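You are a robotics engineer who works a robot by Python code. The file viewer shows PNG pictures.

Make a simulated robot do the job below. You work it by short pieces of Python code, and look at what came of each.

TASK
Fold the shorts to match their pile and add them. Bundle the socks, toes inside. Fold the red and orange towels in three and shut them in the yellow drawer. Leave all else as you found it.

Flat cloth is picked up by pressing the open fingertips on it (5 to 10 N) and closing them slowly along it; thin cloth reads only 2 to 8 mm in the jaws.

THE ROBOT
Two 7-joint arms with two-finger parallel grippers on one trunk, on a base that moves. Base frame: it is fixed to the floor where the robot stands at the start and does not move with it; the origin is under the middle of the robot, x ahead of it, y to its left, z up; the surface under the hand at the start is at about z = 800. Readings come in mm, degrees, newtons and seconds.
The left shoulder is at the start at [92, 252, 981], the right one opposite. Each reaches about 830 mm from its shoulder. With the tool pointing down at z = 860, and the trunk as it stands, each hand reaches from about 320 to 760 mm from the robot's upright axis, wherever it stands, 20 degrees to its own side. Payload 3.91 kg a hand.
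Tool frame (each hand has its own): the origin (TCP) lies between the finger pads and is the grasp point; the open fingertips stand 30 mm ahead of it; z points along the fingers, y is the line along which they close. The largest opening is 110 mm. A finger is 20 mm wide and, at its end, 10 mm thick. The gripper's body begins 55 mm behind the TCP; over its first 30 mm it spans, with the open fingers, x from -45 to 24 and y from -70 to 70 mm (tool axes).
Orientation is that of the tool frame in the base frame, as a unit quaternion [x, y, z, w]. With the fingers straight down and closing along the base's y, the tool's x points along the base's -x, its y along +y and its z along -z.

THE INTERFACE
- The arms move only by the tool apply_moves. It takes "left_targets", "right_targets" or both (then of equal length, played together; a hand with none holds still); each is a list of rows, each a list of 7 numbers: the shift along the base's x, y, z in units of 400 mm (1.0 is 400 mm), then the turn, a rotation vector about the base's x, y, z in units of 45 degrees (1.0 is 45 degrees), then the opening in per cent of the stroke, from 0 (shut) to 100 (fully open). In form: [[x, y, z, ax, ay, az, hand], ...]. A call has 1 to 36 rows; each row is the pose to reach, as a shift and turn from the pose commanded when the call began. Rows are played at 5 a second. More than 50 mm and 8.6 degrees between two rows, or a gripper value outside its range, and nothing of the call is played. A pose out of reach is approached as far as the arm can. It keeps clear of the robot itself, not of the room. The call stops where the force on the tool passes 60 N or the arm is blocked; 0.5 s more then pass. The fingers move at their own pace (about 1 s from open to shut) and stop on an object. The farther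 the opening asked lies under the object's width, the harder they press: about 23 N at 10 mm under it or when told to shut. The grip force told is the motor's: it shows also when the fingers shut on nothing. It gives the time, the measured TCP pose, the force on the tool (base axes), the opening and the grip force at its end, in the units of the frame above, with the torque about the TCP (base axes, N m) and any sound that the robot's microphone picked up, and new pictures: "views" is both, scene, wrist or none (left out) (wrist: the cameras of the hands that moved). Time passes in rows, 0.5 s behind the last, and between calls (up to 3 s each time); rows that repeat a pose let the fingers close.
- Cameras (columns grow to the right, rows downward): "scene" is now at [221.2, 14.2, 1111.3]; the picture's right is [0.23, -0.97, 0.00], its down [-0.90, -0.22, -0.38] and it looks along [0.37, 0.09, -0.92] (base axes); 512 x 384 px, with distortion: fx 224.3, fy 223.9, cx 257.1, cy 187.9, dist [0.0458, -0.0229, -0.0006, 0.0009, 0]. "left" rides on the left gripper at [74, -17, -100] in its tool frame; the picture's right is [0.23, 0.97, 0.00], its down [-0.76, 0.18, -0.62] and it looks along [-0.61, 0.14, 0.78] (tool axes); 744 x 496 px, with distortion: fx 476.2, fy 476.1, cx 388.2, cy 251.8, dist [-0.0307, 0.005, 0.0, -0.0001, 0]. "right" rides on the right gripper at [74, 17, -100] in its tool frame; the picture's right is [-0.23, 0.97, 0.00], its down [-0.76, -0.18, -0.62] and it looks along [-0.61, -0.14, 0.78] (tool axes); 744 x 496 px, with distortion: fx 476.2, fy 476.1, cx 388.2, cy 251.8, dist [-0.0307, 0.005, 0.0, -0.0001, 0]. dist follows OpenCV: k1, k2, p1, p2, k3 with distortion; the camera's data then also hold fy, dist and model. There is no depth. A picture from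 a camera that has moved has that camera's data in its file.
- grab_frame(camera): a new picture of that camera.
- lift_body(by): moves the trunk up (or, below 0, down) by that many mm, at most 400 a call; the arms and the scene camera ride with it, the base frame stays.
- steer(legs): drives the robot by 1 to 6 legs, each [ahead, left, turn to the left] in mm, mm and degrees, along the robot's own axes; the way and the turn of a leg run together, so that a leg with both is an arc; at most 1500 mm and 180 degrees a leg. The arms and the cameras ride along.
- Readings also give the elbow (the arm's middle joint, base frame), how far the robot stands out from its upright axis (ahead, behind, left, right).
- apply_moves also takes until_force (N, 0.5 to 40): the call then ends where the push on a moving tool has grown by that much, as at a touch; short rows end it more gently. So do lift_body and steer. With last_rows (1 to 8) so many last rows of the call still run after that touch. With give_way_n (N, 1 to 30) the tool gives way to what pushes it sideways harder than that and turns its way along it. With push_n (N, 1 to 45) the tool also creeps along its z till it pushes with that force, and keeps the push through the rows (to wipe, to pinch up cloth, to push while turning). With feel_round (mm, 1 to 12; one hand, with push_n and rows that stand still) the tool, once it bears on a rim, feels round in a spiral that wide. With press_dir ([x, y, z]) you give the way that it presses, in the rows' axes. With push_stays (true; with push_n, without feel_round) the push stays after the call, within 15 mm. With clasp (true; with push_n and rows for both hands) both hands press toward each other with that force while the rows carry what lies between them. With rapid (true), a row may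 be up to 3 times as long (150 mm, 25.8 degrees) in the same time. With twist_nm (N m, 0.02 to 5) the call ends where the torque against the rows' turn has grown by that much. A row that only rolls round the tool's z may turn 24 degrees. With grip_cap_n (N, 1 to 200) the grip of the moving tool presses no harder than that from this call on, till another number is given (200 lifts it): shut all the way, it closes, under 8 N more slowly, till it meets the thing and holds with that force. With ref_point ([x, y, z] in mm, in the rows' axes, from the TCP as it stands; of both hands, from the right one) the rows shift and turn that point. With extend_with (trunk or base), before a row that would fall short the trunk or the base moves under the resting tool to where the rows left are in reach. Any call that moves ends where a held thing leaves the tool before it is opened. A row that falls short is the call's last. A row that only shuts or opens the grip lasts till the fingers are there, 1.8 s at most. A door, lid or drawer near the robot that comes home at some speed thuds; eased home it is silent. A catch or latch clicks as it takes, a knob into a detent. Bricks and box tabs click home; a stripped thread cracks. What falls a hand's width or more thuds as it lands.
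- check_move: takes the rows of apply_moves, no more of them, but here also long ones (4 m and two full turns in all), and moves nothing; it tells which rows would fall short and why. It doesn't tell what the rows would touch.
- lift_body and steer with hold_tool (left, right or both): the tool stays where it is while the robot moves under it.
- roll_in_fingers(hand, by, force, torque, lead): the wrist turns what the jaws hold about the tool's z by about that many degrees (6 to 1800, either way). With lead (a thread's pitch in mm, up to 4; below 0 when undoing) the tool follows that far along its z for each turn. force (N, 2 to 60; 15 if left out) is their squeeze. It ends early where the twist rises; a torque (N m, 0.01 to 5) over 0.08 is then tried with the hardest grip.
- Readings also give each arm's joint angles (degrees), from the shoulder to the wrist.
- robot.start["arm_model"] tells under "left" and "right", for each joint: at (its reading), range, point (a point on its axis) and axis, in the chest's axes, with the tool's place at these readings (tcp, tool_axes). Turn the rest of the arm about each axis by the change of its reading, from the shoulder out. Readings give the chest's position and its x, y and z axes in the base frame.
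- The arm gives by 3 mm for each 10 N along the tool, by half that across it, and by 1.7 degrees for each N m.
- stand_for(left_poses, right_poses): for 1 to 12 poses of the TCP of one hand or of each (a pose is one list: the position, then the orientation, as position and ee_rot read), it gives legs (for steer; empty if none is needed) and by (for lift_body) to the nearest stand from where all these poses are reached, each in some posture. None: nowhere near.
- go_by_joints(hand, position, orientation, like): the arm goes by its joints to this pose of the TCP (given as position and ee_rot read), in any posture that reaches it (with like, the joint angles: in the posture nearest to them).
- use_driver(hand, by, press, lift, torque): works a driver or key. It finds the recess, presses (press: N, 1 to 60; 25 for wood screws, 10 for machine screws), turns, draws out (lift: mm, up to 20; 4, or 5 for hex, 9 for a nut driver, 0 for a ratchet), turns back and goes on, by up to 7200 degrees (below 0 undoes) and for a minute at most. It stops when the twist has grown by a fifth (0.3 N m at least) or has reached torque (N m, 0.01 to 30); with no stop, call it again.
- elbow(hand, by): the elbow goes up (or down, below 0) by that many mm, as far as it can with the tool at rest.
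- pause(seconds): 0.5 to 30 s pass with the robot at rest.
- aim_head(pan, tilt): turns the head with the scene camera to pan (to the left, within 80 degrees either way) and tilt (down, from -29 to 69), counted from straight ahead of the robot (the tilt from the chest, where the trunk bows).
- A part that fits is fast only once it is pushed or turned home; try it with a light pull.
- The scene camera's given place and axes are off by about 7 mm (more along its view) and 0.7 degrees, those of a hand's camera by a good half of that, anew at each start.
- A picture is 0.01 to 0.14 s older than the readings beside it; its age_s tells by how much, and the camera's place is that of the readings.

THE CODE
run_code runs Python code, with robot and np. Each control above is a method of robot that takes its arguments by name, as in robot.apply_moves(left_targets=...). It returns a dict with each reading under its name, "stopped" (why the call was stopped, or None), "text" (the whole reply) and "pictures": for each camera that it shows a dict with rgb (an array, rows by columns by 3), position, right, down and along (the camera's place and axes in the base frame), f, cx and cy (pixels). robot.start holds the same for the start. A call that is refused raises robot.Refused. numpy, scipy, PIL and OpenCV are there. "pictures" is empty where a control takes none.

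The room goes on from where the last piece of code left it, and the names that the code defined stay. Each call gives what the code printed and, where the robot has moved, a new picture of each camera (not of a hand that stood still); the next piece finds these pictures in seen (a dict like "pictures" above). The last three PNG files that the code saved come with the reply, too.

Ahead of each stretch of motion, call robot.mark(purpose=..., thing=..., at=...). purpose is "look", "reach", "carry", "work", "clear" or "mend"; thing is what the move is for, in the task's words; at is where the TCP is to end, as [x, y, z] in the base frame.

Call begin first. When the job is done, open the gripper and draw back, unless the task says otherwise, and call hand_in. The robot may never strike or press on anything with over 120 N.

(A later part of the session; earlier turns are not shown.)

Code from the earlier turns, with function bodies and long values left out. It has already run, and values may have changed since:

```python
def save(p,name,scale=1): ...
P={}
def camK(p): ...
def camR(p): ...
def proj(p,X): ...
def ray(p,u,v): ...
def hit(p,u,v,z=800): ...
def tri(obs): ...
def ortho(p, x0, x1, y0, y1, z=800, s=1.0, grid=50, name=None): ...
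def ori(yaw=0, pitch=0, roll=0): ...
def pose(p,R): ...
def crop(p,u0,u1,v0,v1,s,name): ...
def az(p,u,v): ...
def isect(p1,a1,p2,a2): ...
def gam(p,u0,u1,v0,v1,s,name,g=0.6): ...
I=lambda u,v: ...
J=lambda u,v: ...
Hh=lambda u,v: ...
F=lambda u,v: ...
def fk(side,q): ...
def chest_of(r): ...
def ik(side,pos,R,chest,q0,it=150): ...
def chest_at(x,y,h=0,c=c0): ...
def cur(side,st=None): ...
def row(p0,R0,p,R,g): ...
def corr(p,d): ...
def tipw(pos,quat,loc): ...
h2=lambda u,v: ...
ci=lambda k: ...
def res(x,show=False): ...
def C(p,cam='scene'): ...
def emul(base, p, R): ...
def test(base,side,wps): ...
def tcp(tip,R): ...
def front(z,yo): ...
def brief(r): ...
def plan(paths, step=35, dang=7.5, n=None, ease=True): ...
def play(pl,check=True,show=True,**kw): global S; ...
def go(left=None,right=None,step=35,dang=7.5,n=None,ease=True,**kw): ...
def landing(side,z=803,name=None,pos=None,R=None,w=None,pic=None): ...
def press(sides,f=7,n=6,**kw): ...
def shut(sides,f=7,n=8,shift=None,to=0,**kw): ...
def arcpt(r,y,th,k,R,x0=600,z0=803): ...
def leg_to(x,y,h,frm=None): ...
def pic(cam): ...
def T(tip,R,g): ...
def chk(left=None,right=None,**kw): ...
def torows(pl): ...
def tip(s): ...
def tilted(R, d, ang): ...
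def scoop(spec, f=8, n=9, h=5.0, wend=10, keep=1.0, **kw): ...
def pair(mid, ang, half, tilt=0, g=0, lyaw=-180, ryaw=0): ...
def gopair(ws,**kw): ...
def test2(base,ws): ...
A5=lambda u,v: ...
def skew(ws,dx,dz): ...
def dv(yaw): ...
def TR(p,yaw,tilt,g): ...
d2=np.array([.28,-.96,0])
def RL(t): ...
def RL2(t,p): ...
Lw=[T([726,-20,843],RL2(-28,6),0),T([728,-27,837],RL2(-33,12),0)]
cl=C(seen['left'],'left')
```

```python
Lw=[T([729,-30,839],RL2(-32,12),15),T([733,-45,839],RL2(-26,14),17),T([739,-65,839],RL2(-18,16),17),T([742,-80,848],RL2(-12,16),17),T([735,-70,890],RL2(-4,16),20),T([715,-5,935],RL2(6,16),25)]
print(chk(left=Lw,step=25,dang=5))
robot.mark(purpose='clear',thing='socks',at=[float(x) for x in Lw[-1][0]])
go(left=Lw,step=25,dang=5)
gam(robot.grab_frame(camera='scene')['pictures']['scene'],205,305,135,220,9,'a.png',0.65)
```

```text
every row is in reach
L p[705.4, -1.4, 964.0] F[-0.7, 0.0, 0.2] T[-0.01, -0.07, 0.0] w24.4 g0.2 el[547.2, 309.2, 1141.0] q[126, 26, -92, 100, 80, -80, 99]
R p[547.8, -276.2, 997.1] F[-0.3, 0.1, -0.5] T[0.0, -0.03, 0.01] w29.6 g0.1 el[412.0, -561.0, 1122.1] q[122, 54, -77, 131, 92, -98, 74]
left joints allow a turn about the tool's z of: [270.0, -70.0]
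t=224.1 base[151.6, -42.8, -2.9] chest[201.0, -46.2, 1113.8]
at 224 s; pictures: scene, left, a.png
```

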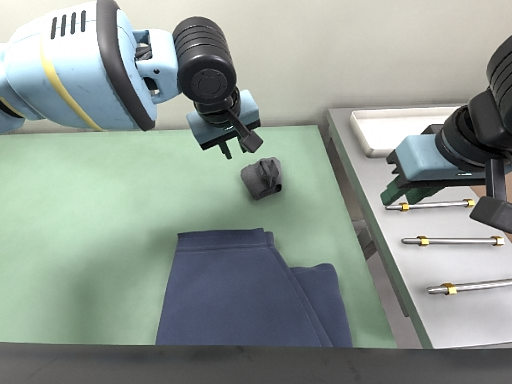

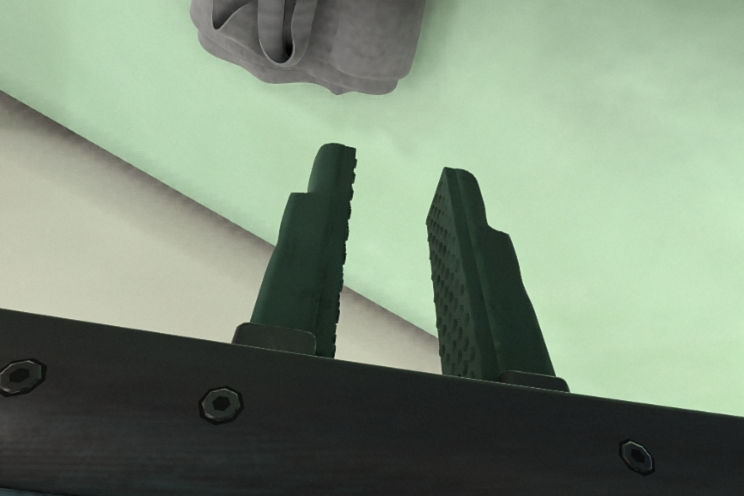

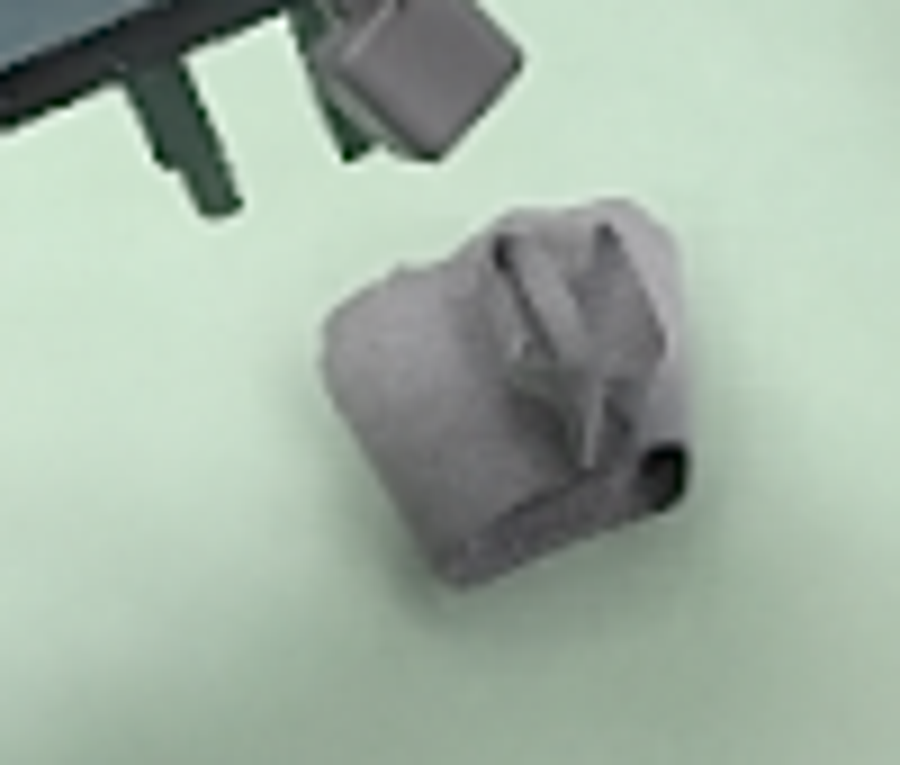

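```python
gam(seen['left'],160,460,0,130,4,'b.png',0.7)
cl=C(seen['left'],'left'); sc=C(seen['scene'])
P['sock_final_scene']=seen['scene']
for nm,o in {'loop':[(cl,283,66),(sc,205+500/9,135+240/9)],'cuff2':[(cl,217,30),(sc,205+605/9,135+228/9)],'cornerL':[(cl,405,75),(sc,205+325/9,135+330/9)]}.items(): print(nm,tri(o))
for u,v in [(325,350),(460,588),(688,500),(670,230),(510,210)]: print(hit(sc,205+u/9,135+v/9,815).round())
```

```text
loop (array([798.2, -66.3, 816. ]), [[-2.5, -0.1], [-0.4, 0.3]])
cuff2 (array([790.5, -99.4, 829.6]), [[1.4, -0.6], [0.1, -0.2]])
cornerL (array([738. , -12.9, 844.7]), [[-2.0, -2.6], [-0.6, -0.1]])
[756. -13. 815.]
[668. -50. 815.]
[ 695. -115.  815.]
[ 802. -121.  815.]
[813. -71. 815.]
at 224 s; pictures: b.png
```

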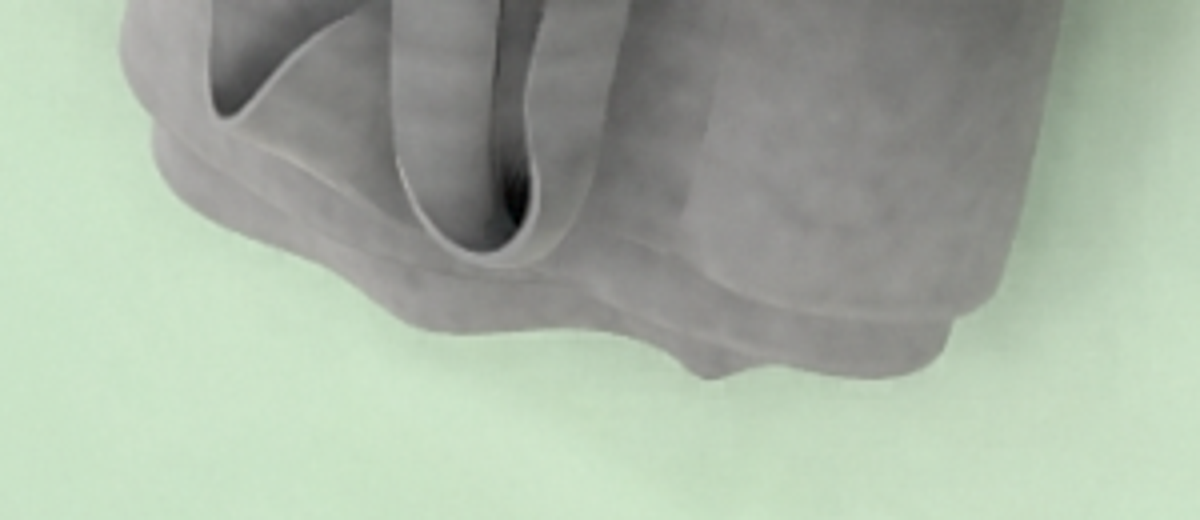

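```python
for k,v in P.items():
    try: print(k, np.round(v['position']), np.round(v['along'],2), v['rgb'].shape)
    except Exception as e: print(k,type(v), list(v.keys()) if hasattr(v,'keys') else '')
```

```text
a [ 260.    0. 1165.] [ 0.9  0.  -0.5] (384, 512, 3)
b [ 218.   80. 1165.] [ 0.5  0.7 -0.5] (384, 512, 3)
c [ 218.  -80. 1165.] [ 0.5 -0.7 -0.5] (384, 512, 3)
d [ 180.   99. 1200.] [ 0.2  1.  -0.2] (384, 512, 3)
e [ 177.   81. 1133.] [ 0.1  0.6 -0.8] (384, 512, 3)
f [ 240.   28. 1133.] [ 0.6  0.2 -0.8] (384, 512, 3)
g [ 180. -100. 1191.] [ 0.2 -0.9 -0.3] (384, 512, 3)
h [ 239.   -0. 1126.] [ 0.6 -0.  -0.8] (384, 512, 3)
s [ 221.   14. 1111.] [ 0.4  0.1 -0.9] (384, 512, 3)
i [ -38.  -41. 1126.] [ 0.6 -0.  -0.8] (384, 512, 3)
iL [ 166.  255. 1030.] [ 0.6  0.1 -0.8] (496, 744, 3)
iR [ 184. -188. 1030.] [ 0.6 -0.1 -0.8] (496, 744, 3)
j [ -38.   19. 1165.] [ 0.7  0.5 -0.5] (384, 512, 3)
k [ -98. -140. 1182.] [ 0.2 -0.9 -0.3] (384, 512, 3)
l [ -37.  -95. 1157.] [ 0.7 -0.5 -0.6] (384, 512, 3)
mL [ 166.  254. 1159.] [ 0.6  0.1 -0.8] (496, 744, 3)
mR [ 184. -188. 1159.] [ 0.6 -0.1 -0.8] (496, 744, 3)
m [ 324.  325. 1261.] [ 0.6  0.1 -0.8] (384, 512, 3)
nL [ 510.  658. 1159.] [ 0.6  0.2 -0.8] (496, 744, 3)
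nR [ 604.  225. 1159.] [ 0.6 -0.  -0.8] (496, 744, 3)
sL [ 442.  296. 1030.] [ 0.6  0.1 -0.8] (496, 744, 3)
sR [ 461. -146. 1029.] [ 0.6 -0.1 -0.8] (496, 744, 3)
pileL [ 341.  177. 1061.] [ 0.3 -0.6 -0.8] (496, 744, 3)
pileR [ 342. -221. 1059.] [ 0.3  0.6 -0.7] (496, 744, 3)
sock_final_scene [ 354.  -54. 1261.] [ 0.6 -0.  -0.8] (384, 512, 3)
at 224 s; pictures: none, as the robot has not moved
```

```python
gam(P['g'],0,512,0,384,2,'a.png',0.9)
gam(P['k'],0,512,0,384,2,'b.png',0.9)
gam(P['c'],0,512,0,384,2,'c.png',0.9)
```

```text
at 224 s; pictures: a.png, b.png, c.png
```

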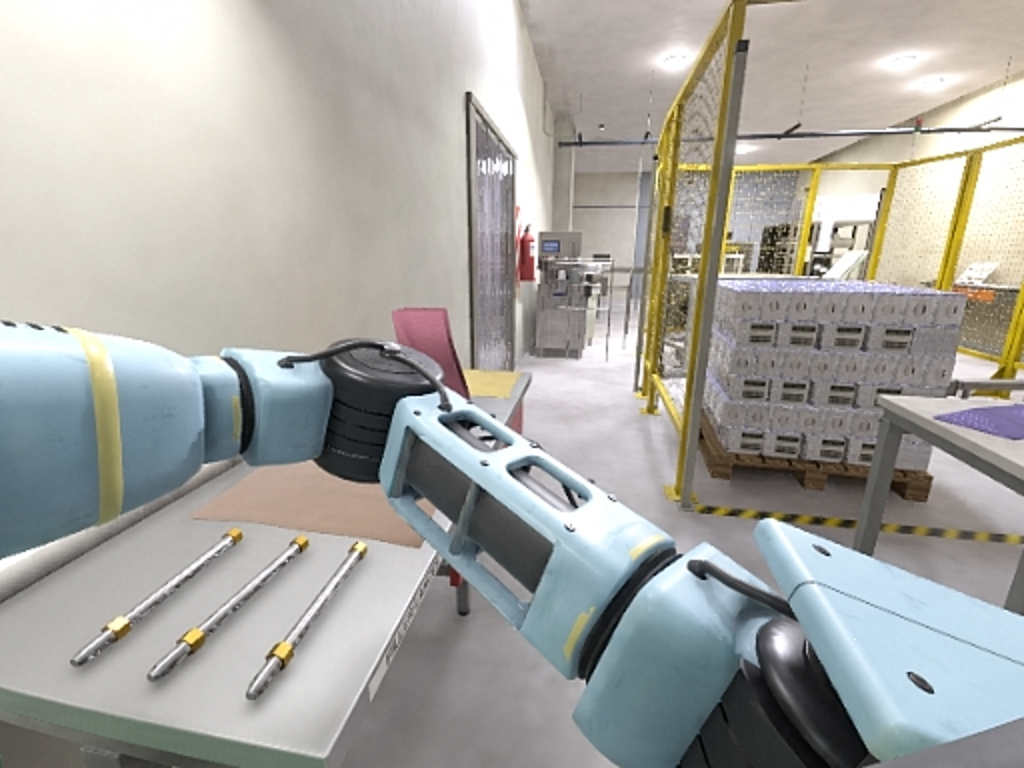

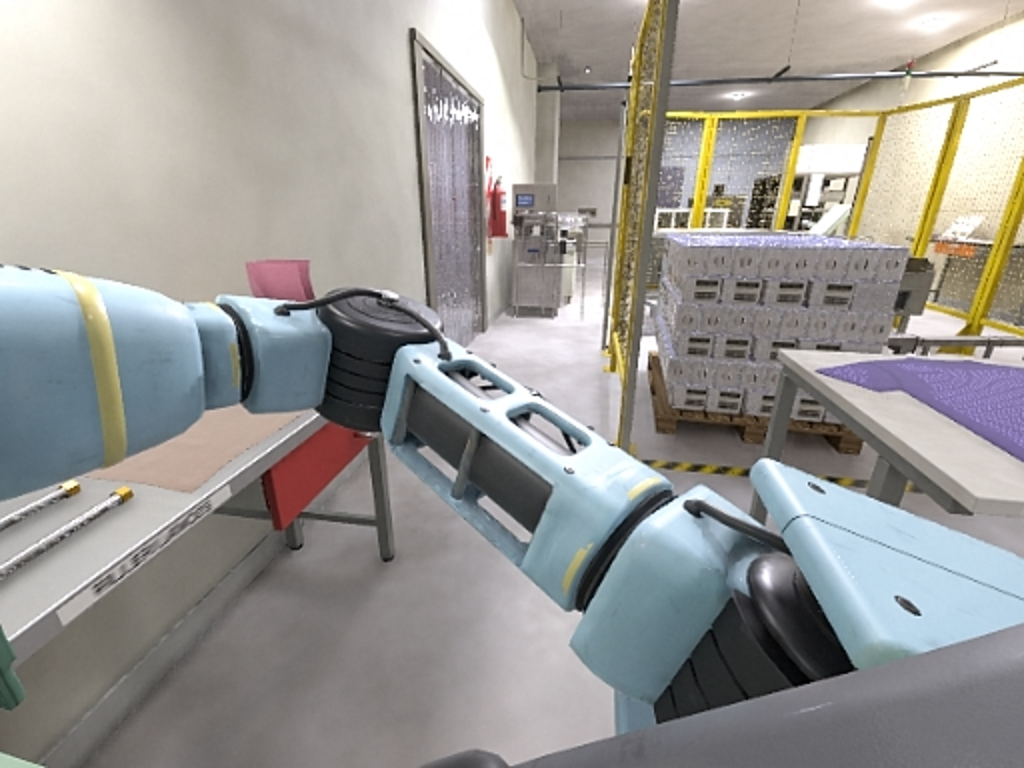

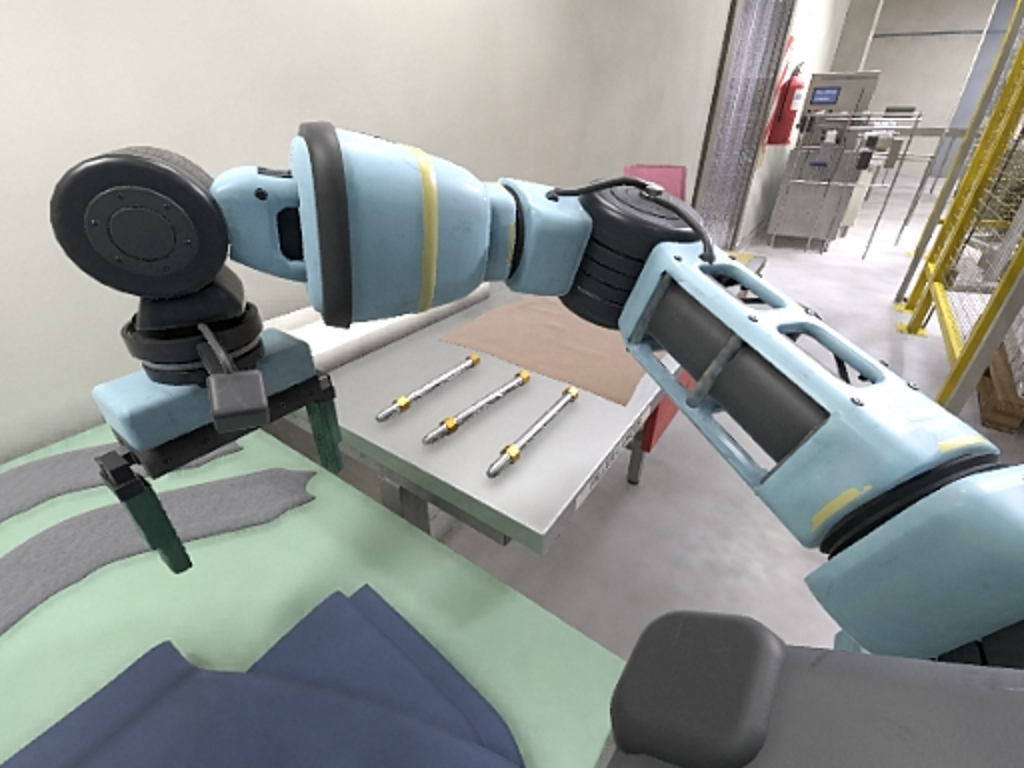

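```python
gam(P['b'],0,512,0,384,2,'a.png',0.9)
gam(P['d'],0,512,0,384,2,'b.png',0.9)
gam(P['m'],0,512,0,384,2,'c.png',0.9)
```

```text
at 224 s; pictures: a.png, b.png, c.png
```

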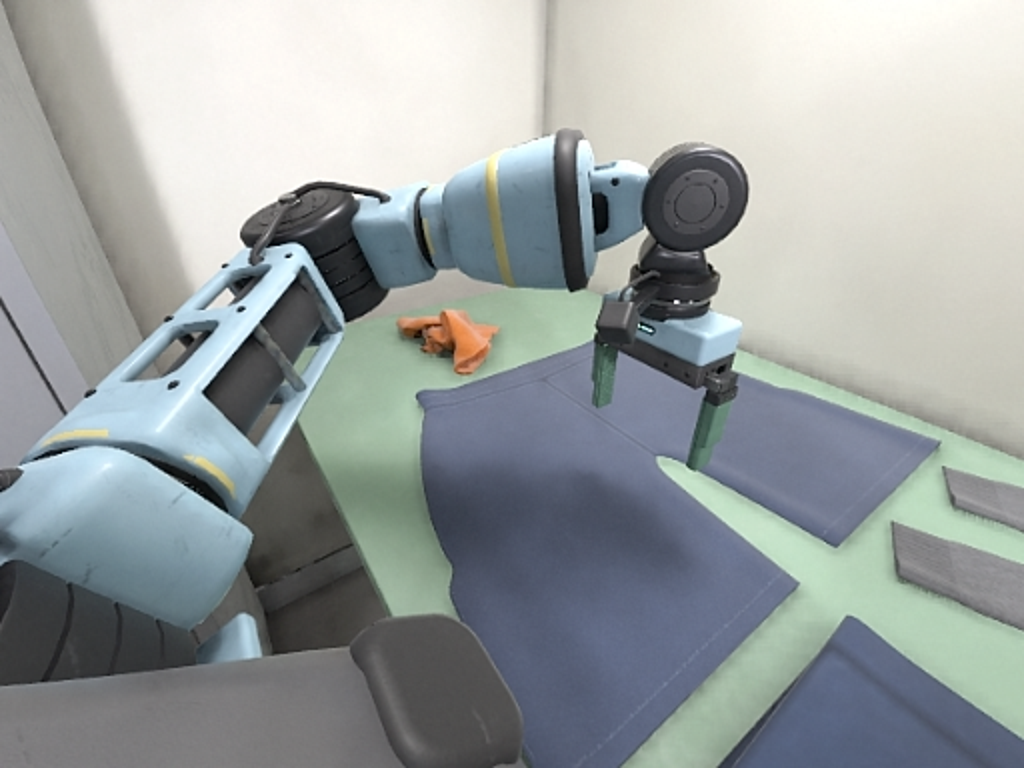

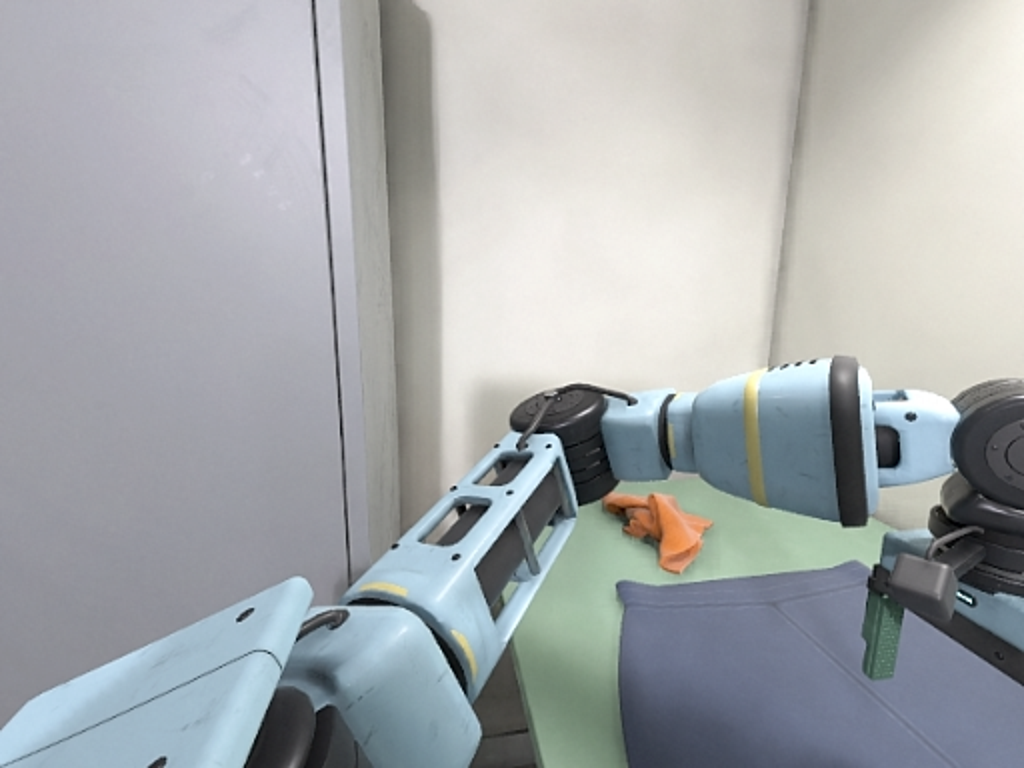

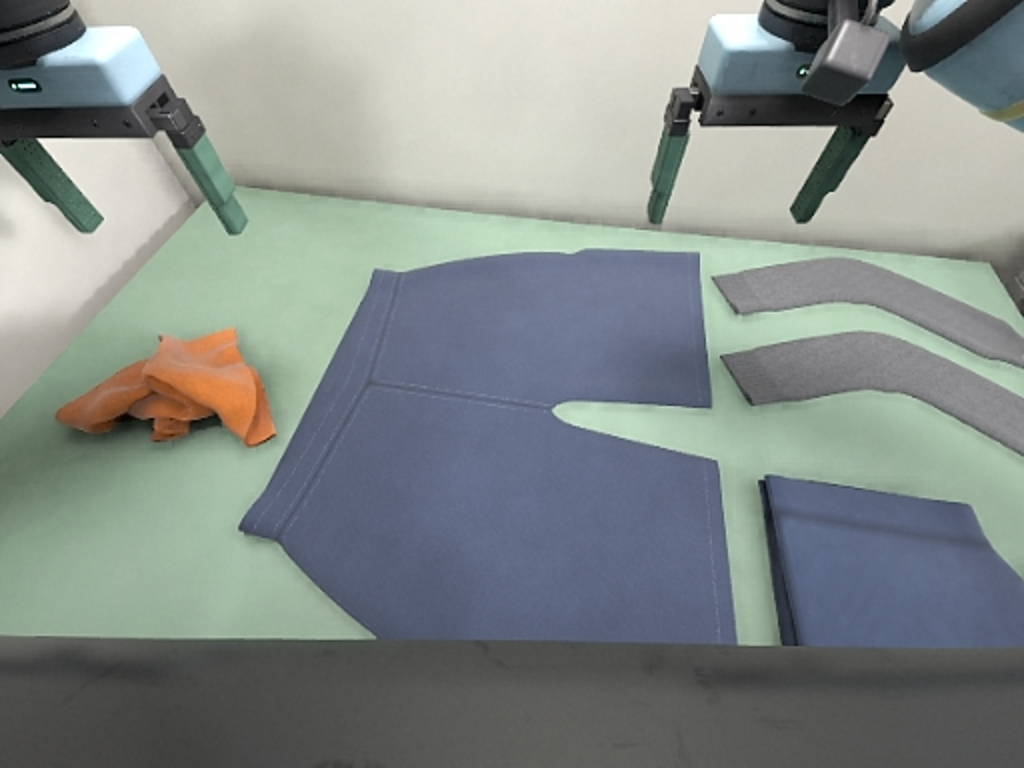

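```python
robot.mark(purpose='look',thing='red towel',at=[float(x) for x in cur('right')[0]])
S=robot.aim_head(pan=-68,tilt=18); brief(S)
P['r1']=S['pictures']['scene']; print(P['r1']['position'])
gam(P['r1'],0,512,0,384,2,'a.png',0.9)
```

```text
L p[705.5, -1.5, 963.8] F[-0.5, -0.3, -0.1] T[0.02, -0.07, 0.0] w24.4 g0.1 el[547.2, 309.2, 1141.0] q[126, 26, -92, 100, 80, -80, 99]
R p[547.8, -276.1, 997.1] F[-0.4, 0.2, -0.2] T[-0.02, -0.05, 0.01] w29.6 g0.1 el[411.9, -560.1, 1122.0] q[122, 54, -77, 131, 92, -98, 74]
t=225.8 base[151.6, -42.8, -2.9] chest[201.0, -46.3, 1113.8]
[ 307.6 -145.4 1316.8]
at 226 s; pictures: scene, a.png
```

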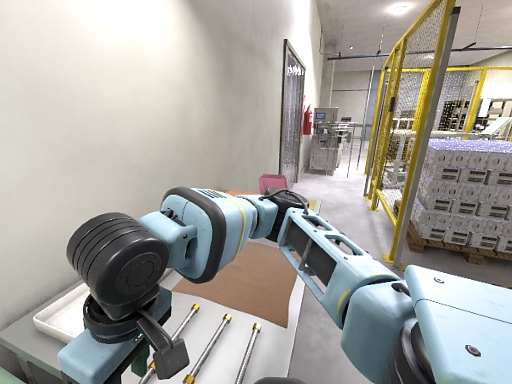

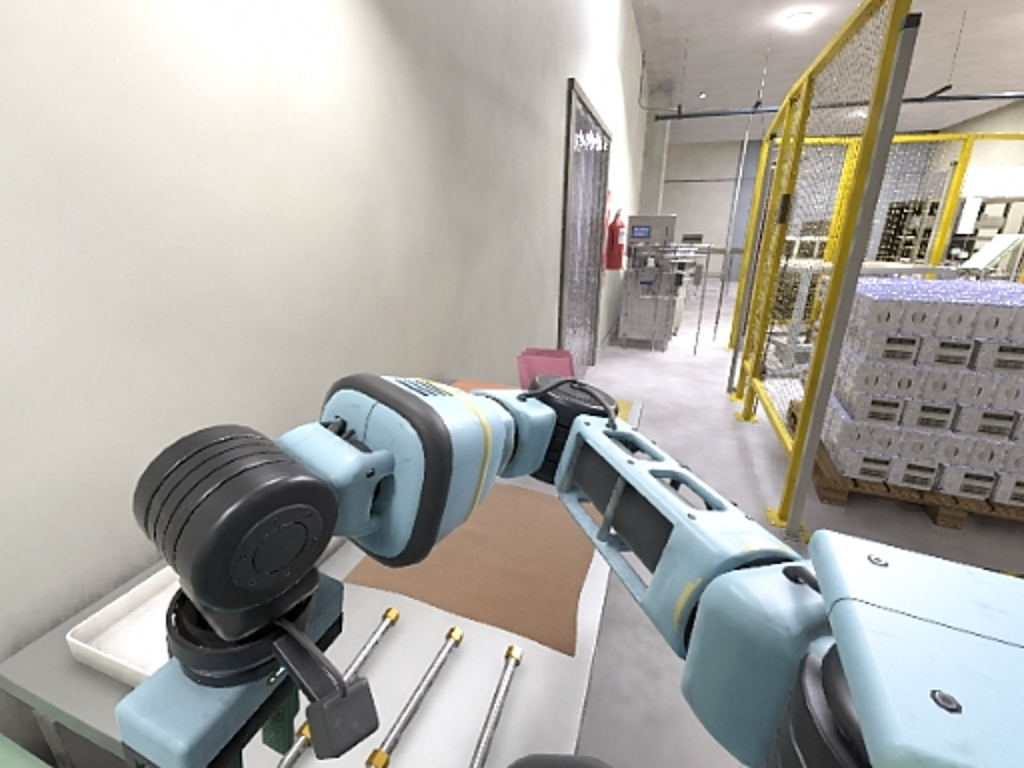

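```python
gam(P['r1'],205,335,160,240,8,'a.png',1.0)
gam(P['g'],170,280,140,240,8,'b.png',1.0)
r1=C(P['r1'])
for u,v in [(227,191),(255,193),(321,201),(308,200),(173,291),(287,327),(250,241)]: print(u,v,hit(r1,u,v,855).round())
print(tri([(r1,259.5,176),(C(P['g']),196,155),(C(P['k']),123,131)]))
print(P['r1']['rgb'][190:195,232:250:3])
print(P['r1']['rgb'][280,260], P['m']['rgb'][195,115])
```

```text
227 191 [  960. -1357.   855.]
255 193 [  778. -1385.   855.]
321 201 [  378. -1390.   855.]
308 200 [  449. -1380.   855.]
173 291 [ 707. -534.  855.]
287 327 [ 386. -533.  855.]
250 241 [ 601. -848.  855.]
(array([ 599.6, -940.6, 1090.2]), [[-0.7, 0.9], [0.4, -0.3], [0.2, -0.6]])
[[[194 155 134]
  [190 157 138]
  [191 158 138]
  [180 158 143]
  [174 156 141]
  [169 157 146]]

 [[210 158 132]
  [205 154 132]
  [202 152 126]
  [195 153 132]
  [193 155 135]
  [180 153 137]]

 [[214 155 129]
  [212 153 128]
  [208 150 124]
  [206 154 128]
  [206 154 130]
  [202 158 136]]

 [[215 155 129]
  [211 155 130]
  [206 157 135]
  [205 157 135]
  [204 155 133]
  [198 152 128]]

 [[203 152 129]
  [203 159 140]
  [205 182 172]
  [214 189 178]
  [212 186 172]
  [211 182 166]]]
[153 123 102] [227 130  67]
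at 226 s; pictures: a.png, b.png
```

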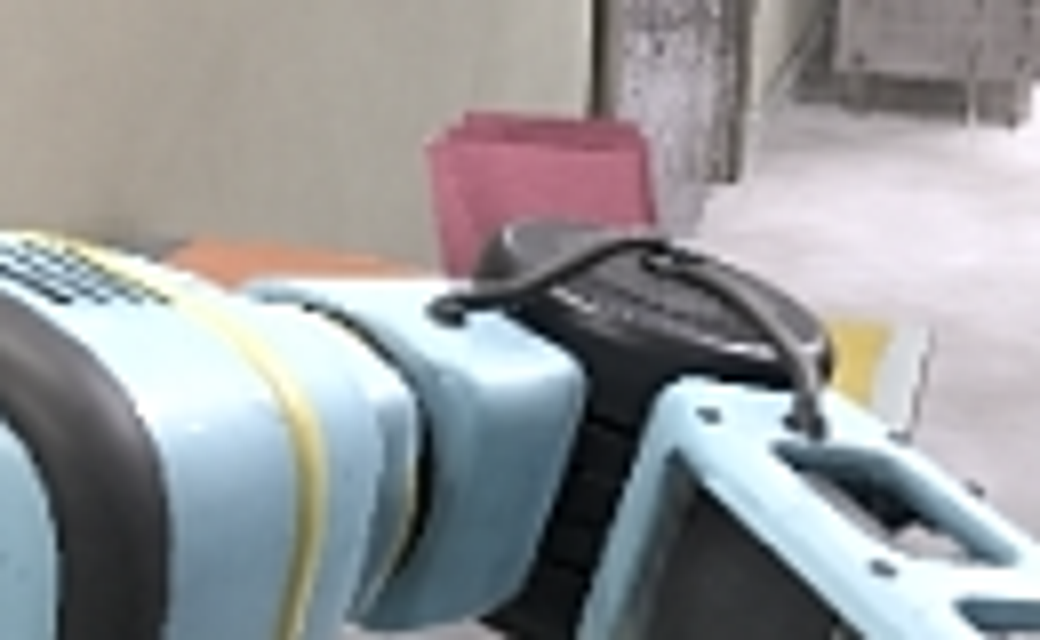

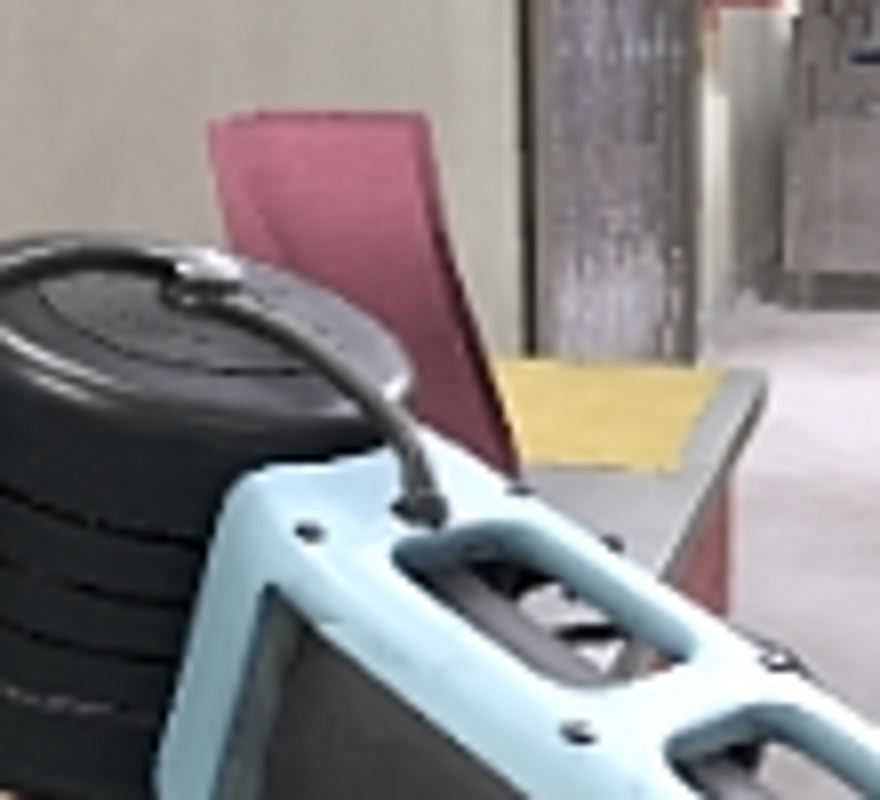

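```python
gam(P['i'],0,512,0,384,2,'a.png',0.7)
gam(P['j'],0,512,0,384,2,'b.png',0.7)
gam(P['l'],0,512,0,384,2,'c.png',0.7)
```

```text
at 226 s; pictures: a.png, b.png, c.png
```

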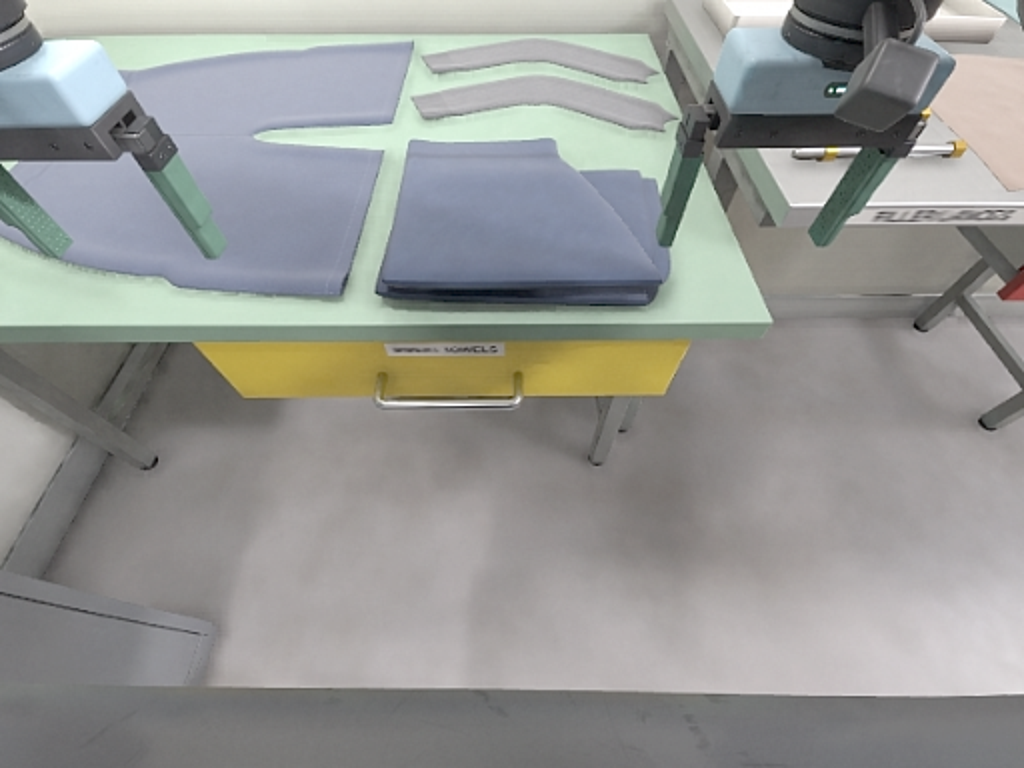

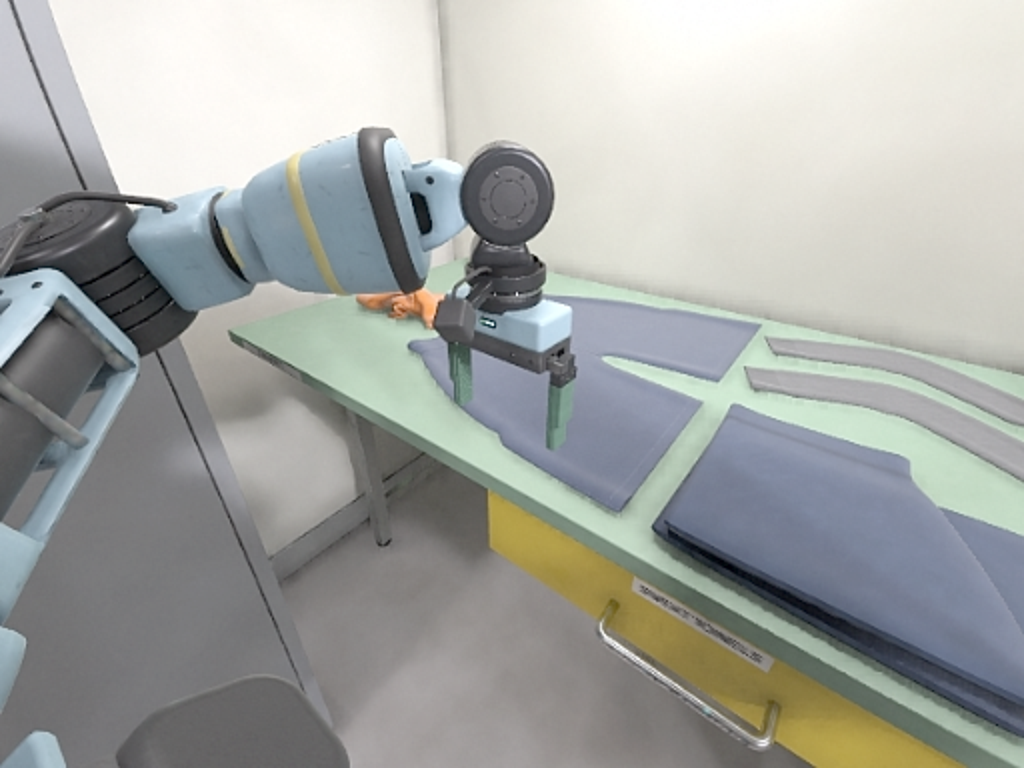

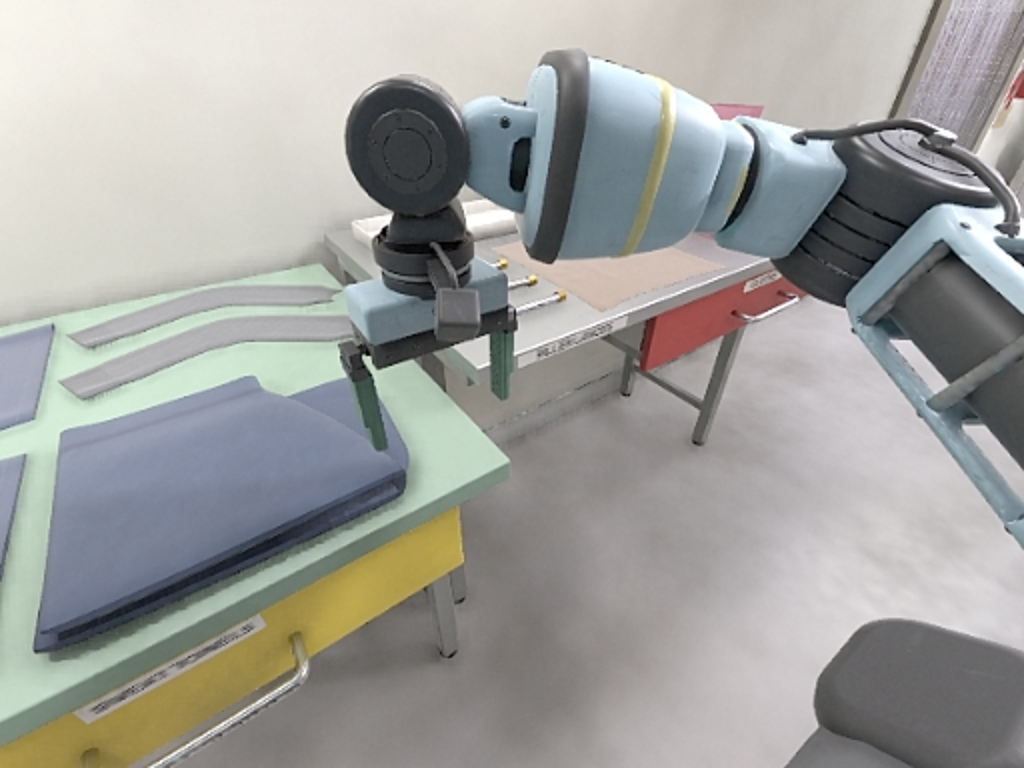

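```python
gam(P['m'],15,150,150,235,8,'a.png',1.0)
gam(P['nL'],0,744,0,496,1,'b.png',0.8)
gam(P['d'],290,365,238,295,12,'c.png',1.0)
```

```text
at 226 s; pictures: a.png, b.png, c.png
```

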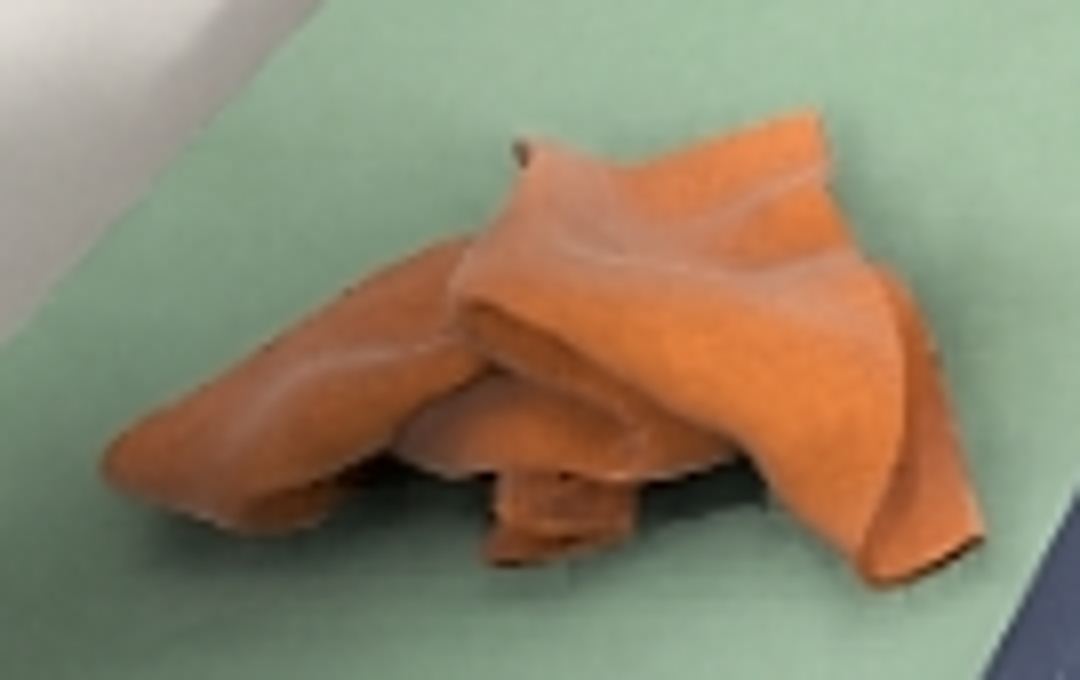

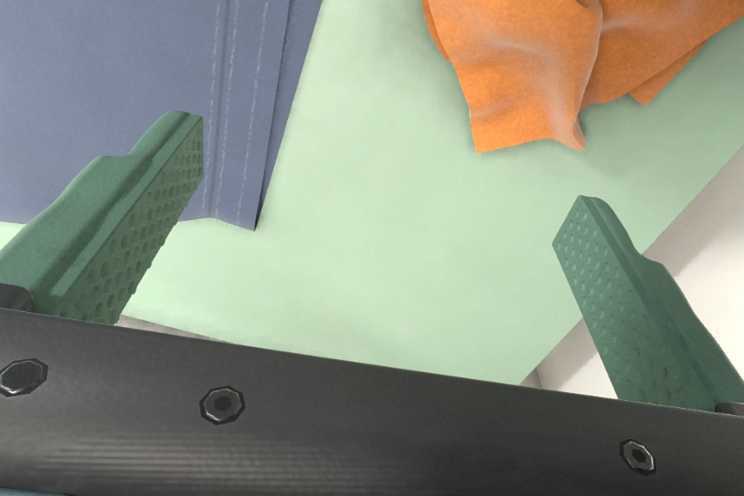

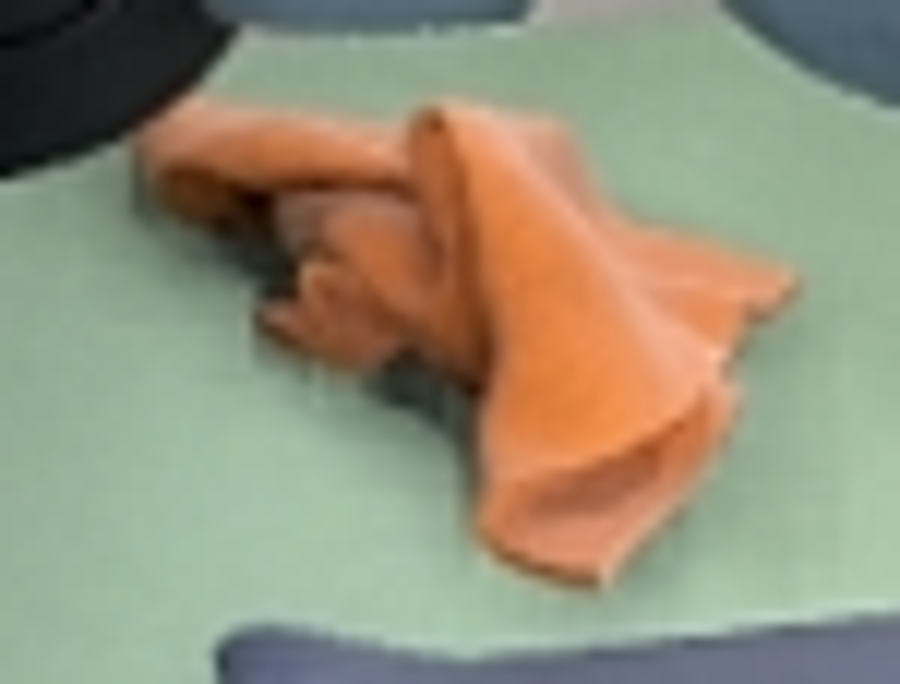

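```python
m=C(P['m']);d=C(P['d']);b=C(P['b']);nL=C(P['nL'],'left')
print('A',tri([(m,117.25,163.75),(nL,477,153),(d,356.5,261.3),(b,249.5,163.5)]))
print('A2',hit(nL,477,153,805),hit(m,117.25,163.75,805))
print('B',tri([(m,138.1,217.5),(d,340.4,286.75),(b,236,187)]),hit(m,138.1,217.5,803))
print('curl',tri([(m,15+868/8,150+575/8),(d,290+478/12,238+525/12)]))
print('ridge',tri([(m,15+905/8,150+350/8),(d,290+722/12,238+365/12)]))
print('E',tri([(m,15+520/8,150+145/8),(nL,584,150)]))
print('C',hit(nL,645,105,803))
ortho(m,420,760,580,960,z=810,s=2.5,name='a.png');
gam(P['b'],190,260,145,195,14,'b.png',1.0)
gam(P['nL'],400,744,0,180,3,'c.png',1.0)
```

```text
A (array([650. , 788.2, 803.9]), [[-0.9, 0.2], [-2.2, 0.8], [-0.3, -0.4], [0.4, 0.4]])
A2 [648.3 789.1 805. ] [650.5 785.1 805. ]
B (array([509.3, 652.2, 805. ]), [[0.2, -0.1], [-0.5, -0.2], [0.3, 0.1]]) [509.8 653.9 803. ]
curl (array([493.2, 680.8, 803.3]), [[-0.2, 0.1], [0.2, 0.1]])
ridge (array([544.4, 669.4, 850.9]), [[1.6, -1.0], [-1.4, -0.3]])
E (array([609.1, 858.3, 817.9]), [[-0.5, 0.2], [-1.6, 0.7]])
C [562.8 887.4 803. ]
at 226 s; pictures: a.png, b.png, c.png
```

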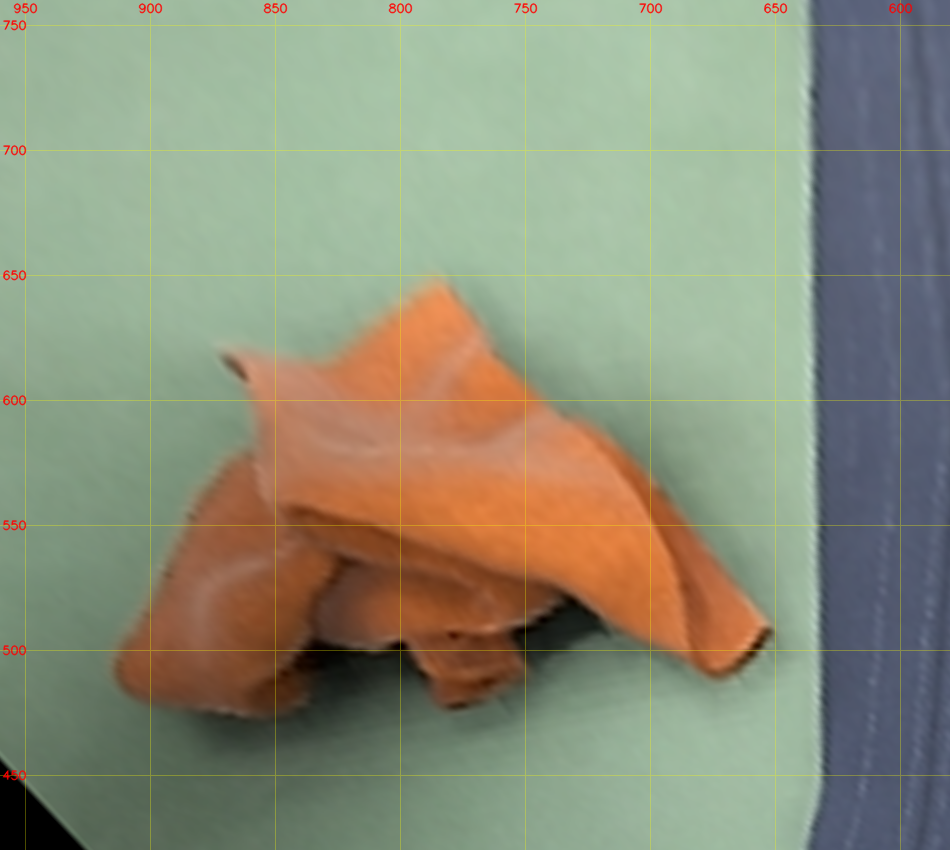

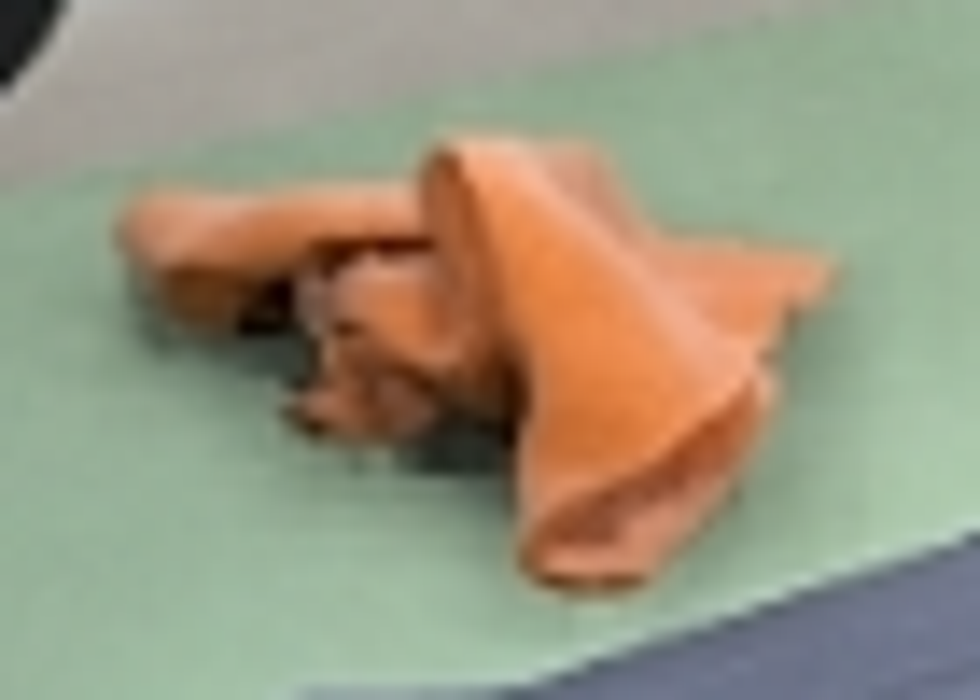

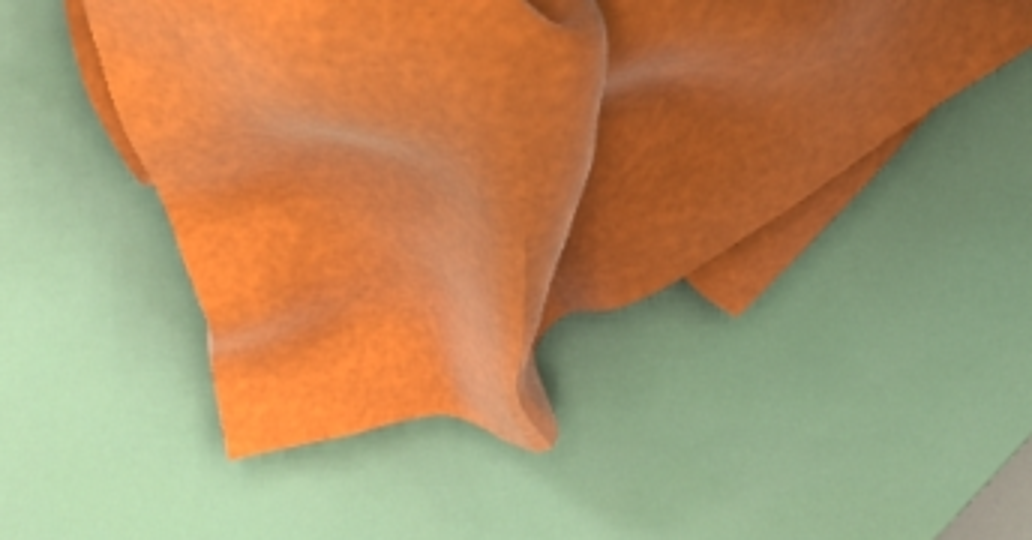

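```python
base=(125,272,0)
nA=np.array([-.66,.75,0]); 
RA=tilted(ori(-138),nA,3)
print(test(base,'left',[(tcp([640,600,950],ori(-40)),ori(-40)),(tcp([630,770,900],ori(-120)),ori(-120)),(tcp([630,789,802],RA),RA)]))
robot.mark(purpose='reach',thing='orange towel',at=[630,789,832])
S=robot.steer(legs=[leg_to(*base)]); brief(S)
P['r2']=S['pictures']['scene']
gam(P['r2'],205,355,140,240,7,'a.png',1.0)
```

```text
every row is in reach
L p[676.2, 342.5, 963.8] F[-0.6, 0.1, 0.0] T[-0.01, -0.07, -0.02] w24.4 g0.1 el[501.9, 644.1, 1141.0] q[126, 26, -92, 100, 80, -80, 99]
R p[533.1, 59.7, 997.2] F[-0.2, 0.2, -0.1] T[-0.01, -0.02, 0.01] w29.6 g0.1 el[412.8, -232.0, 1122.1] q[122, 54, -77, 131, 92, -98, 74]
t=229.5 base[124.2, 271.0, 0.1] chest[174.8, 271.3, 1113.9]
at 229 s; pictures: scene, right, left, a.png
```

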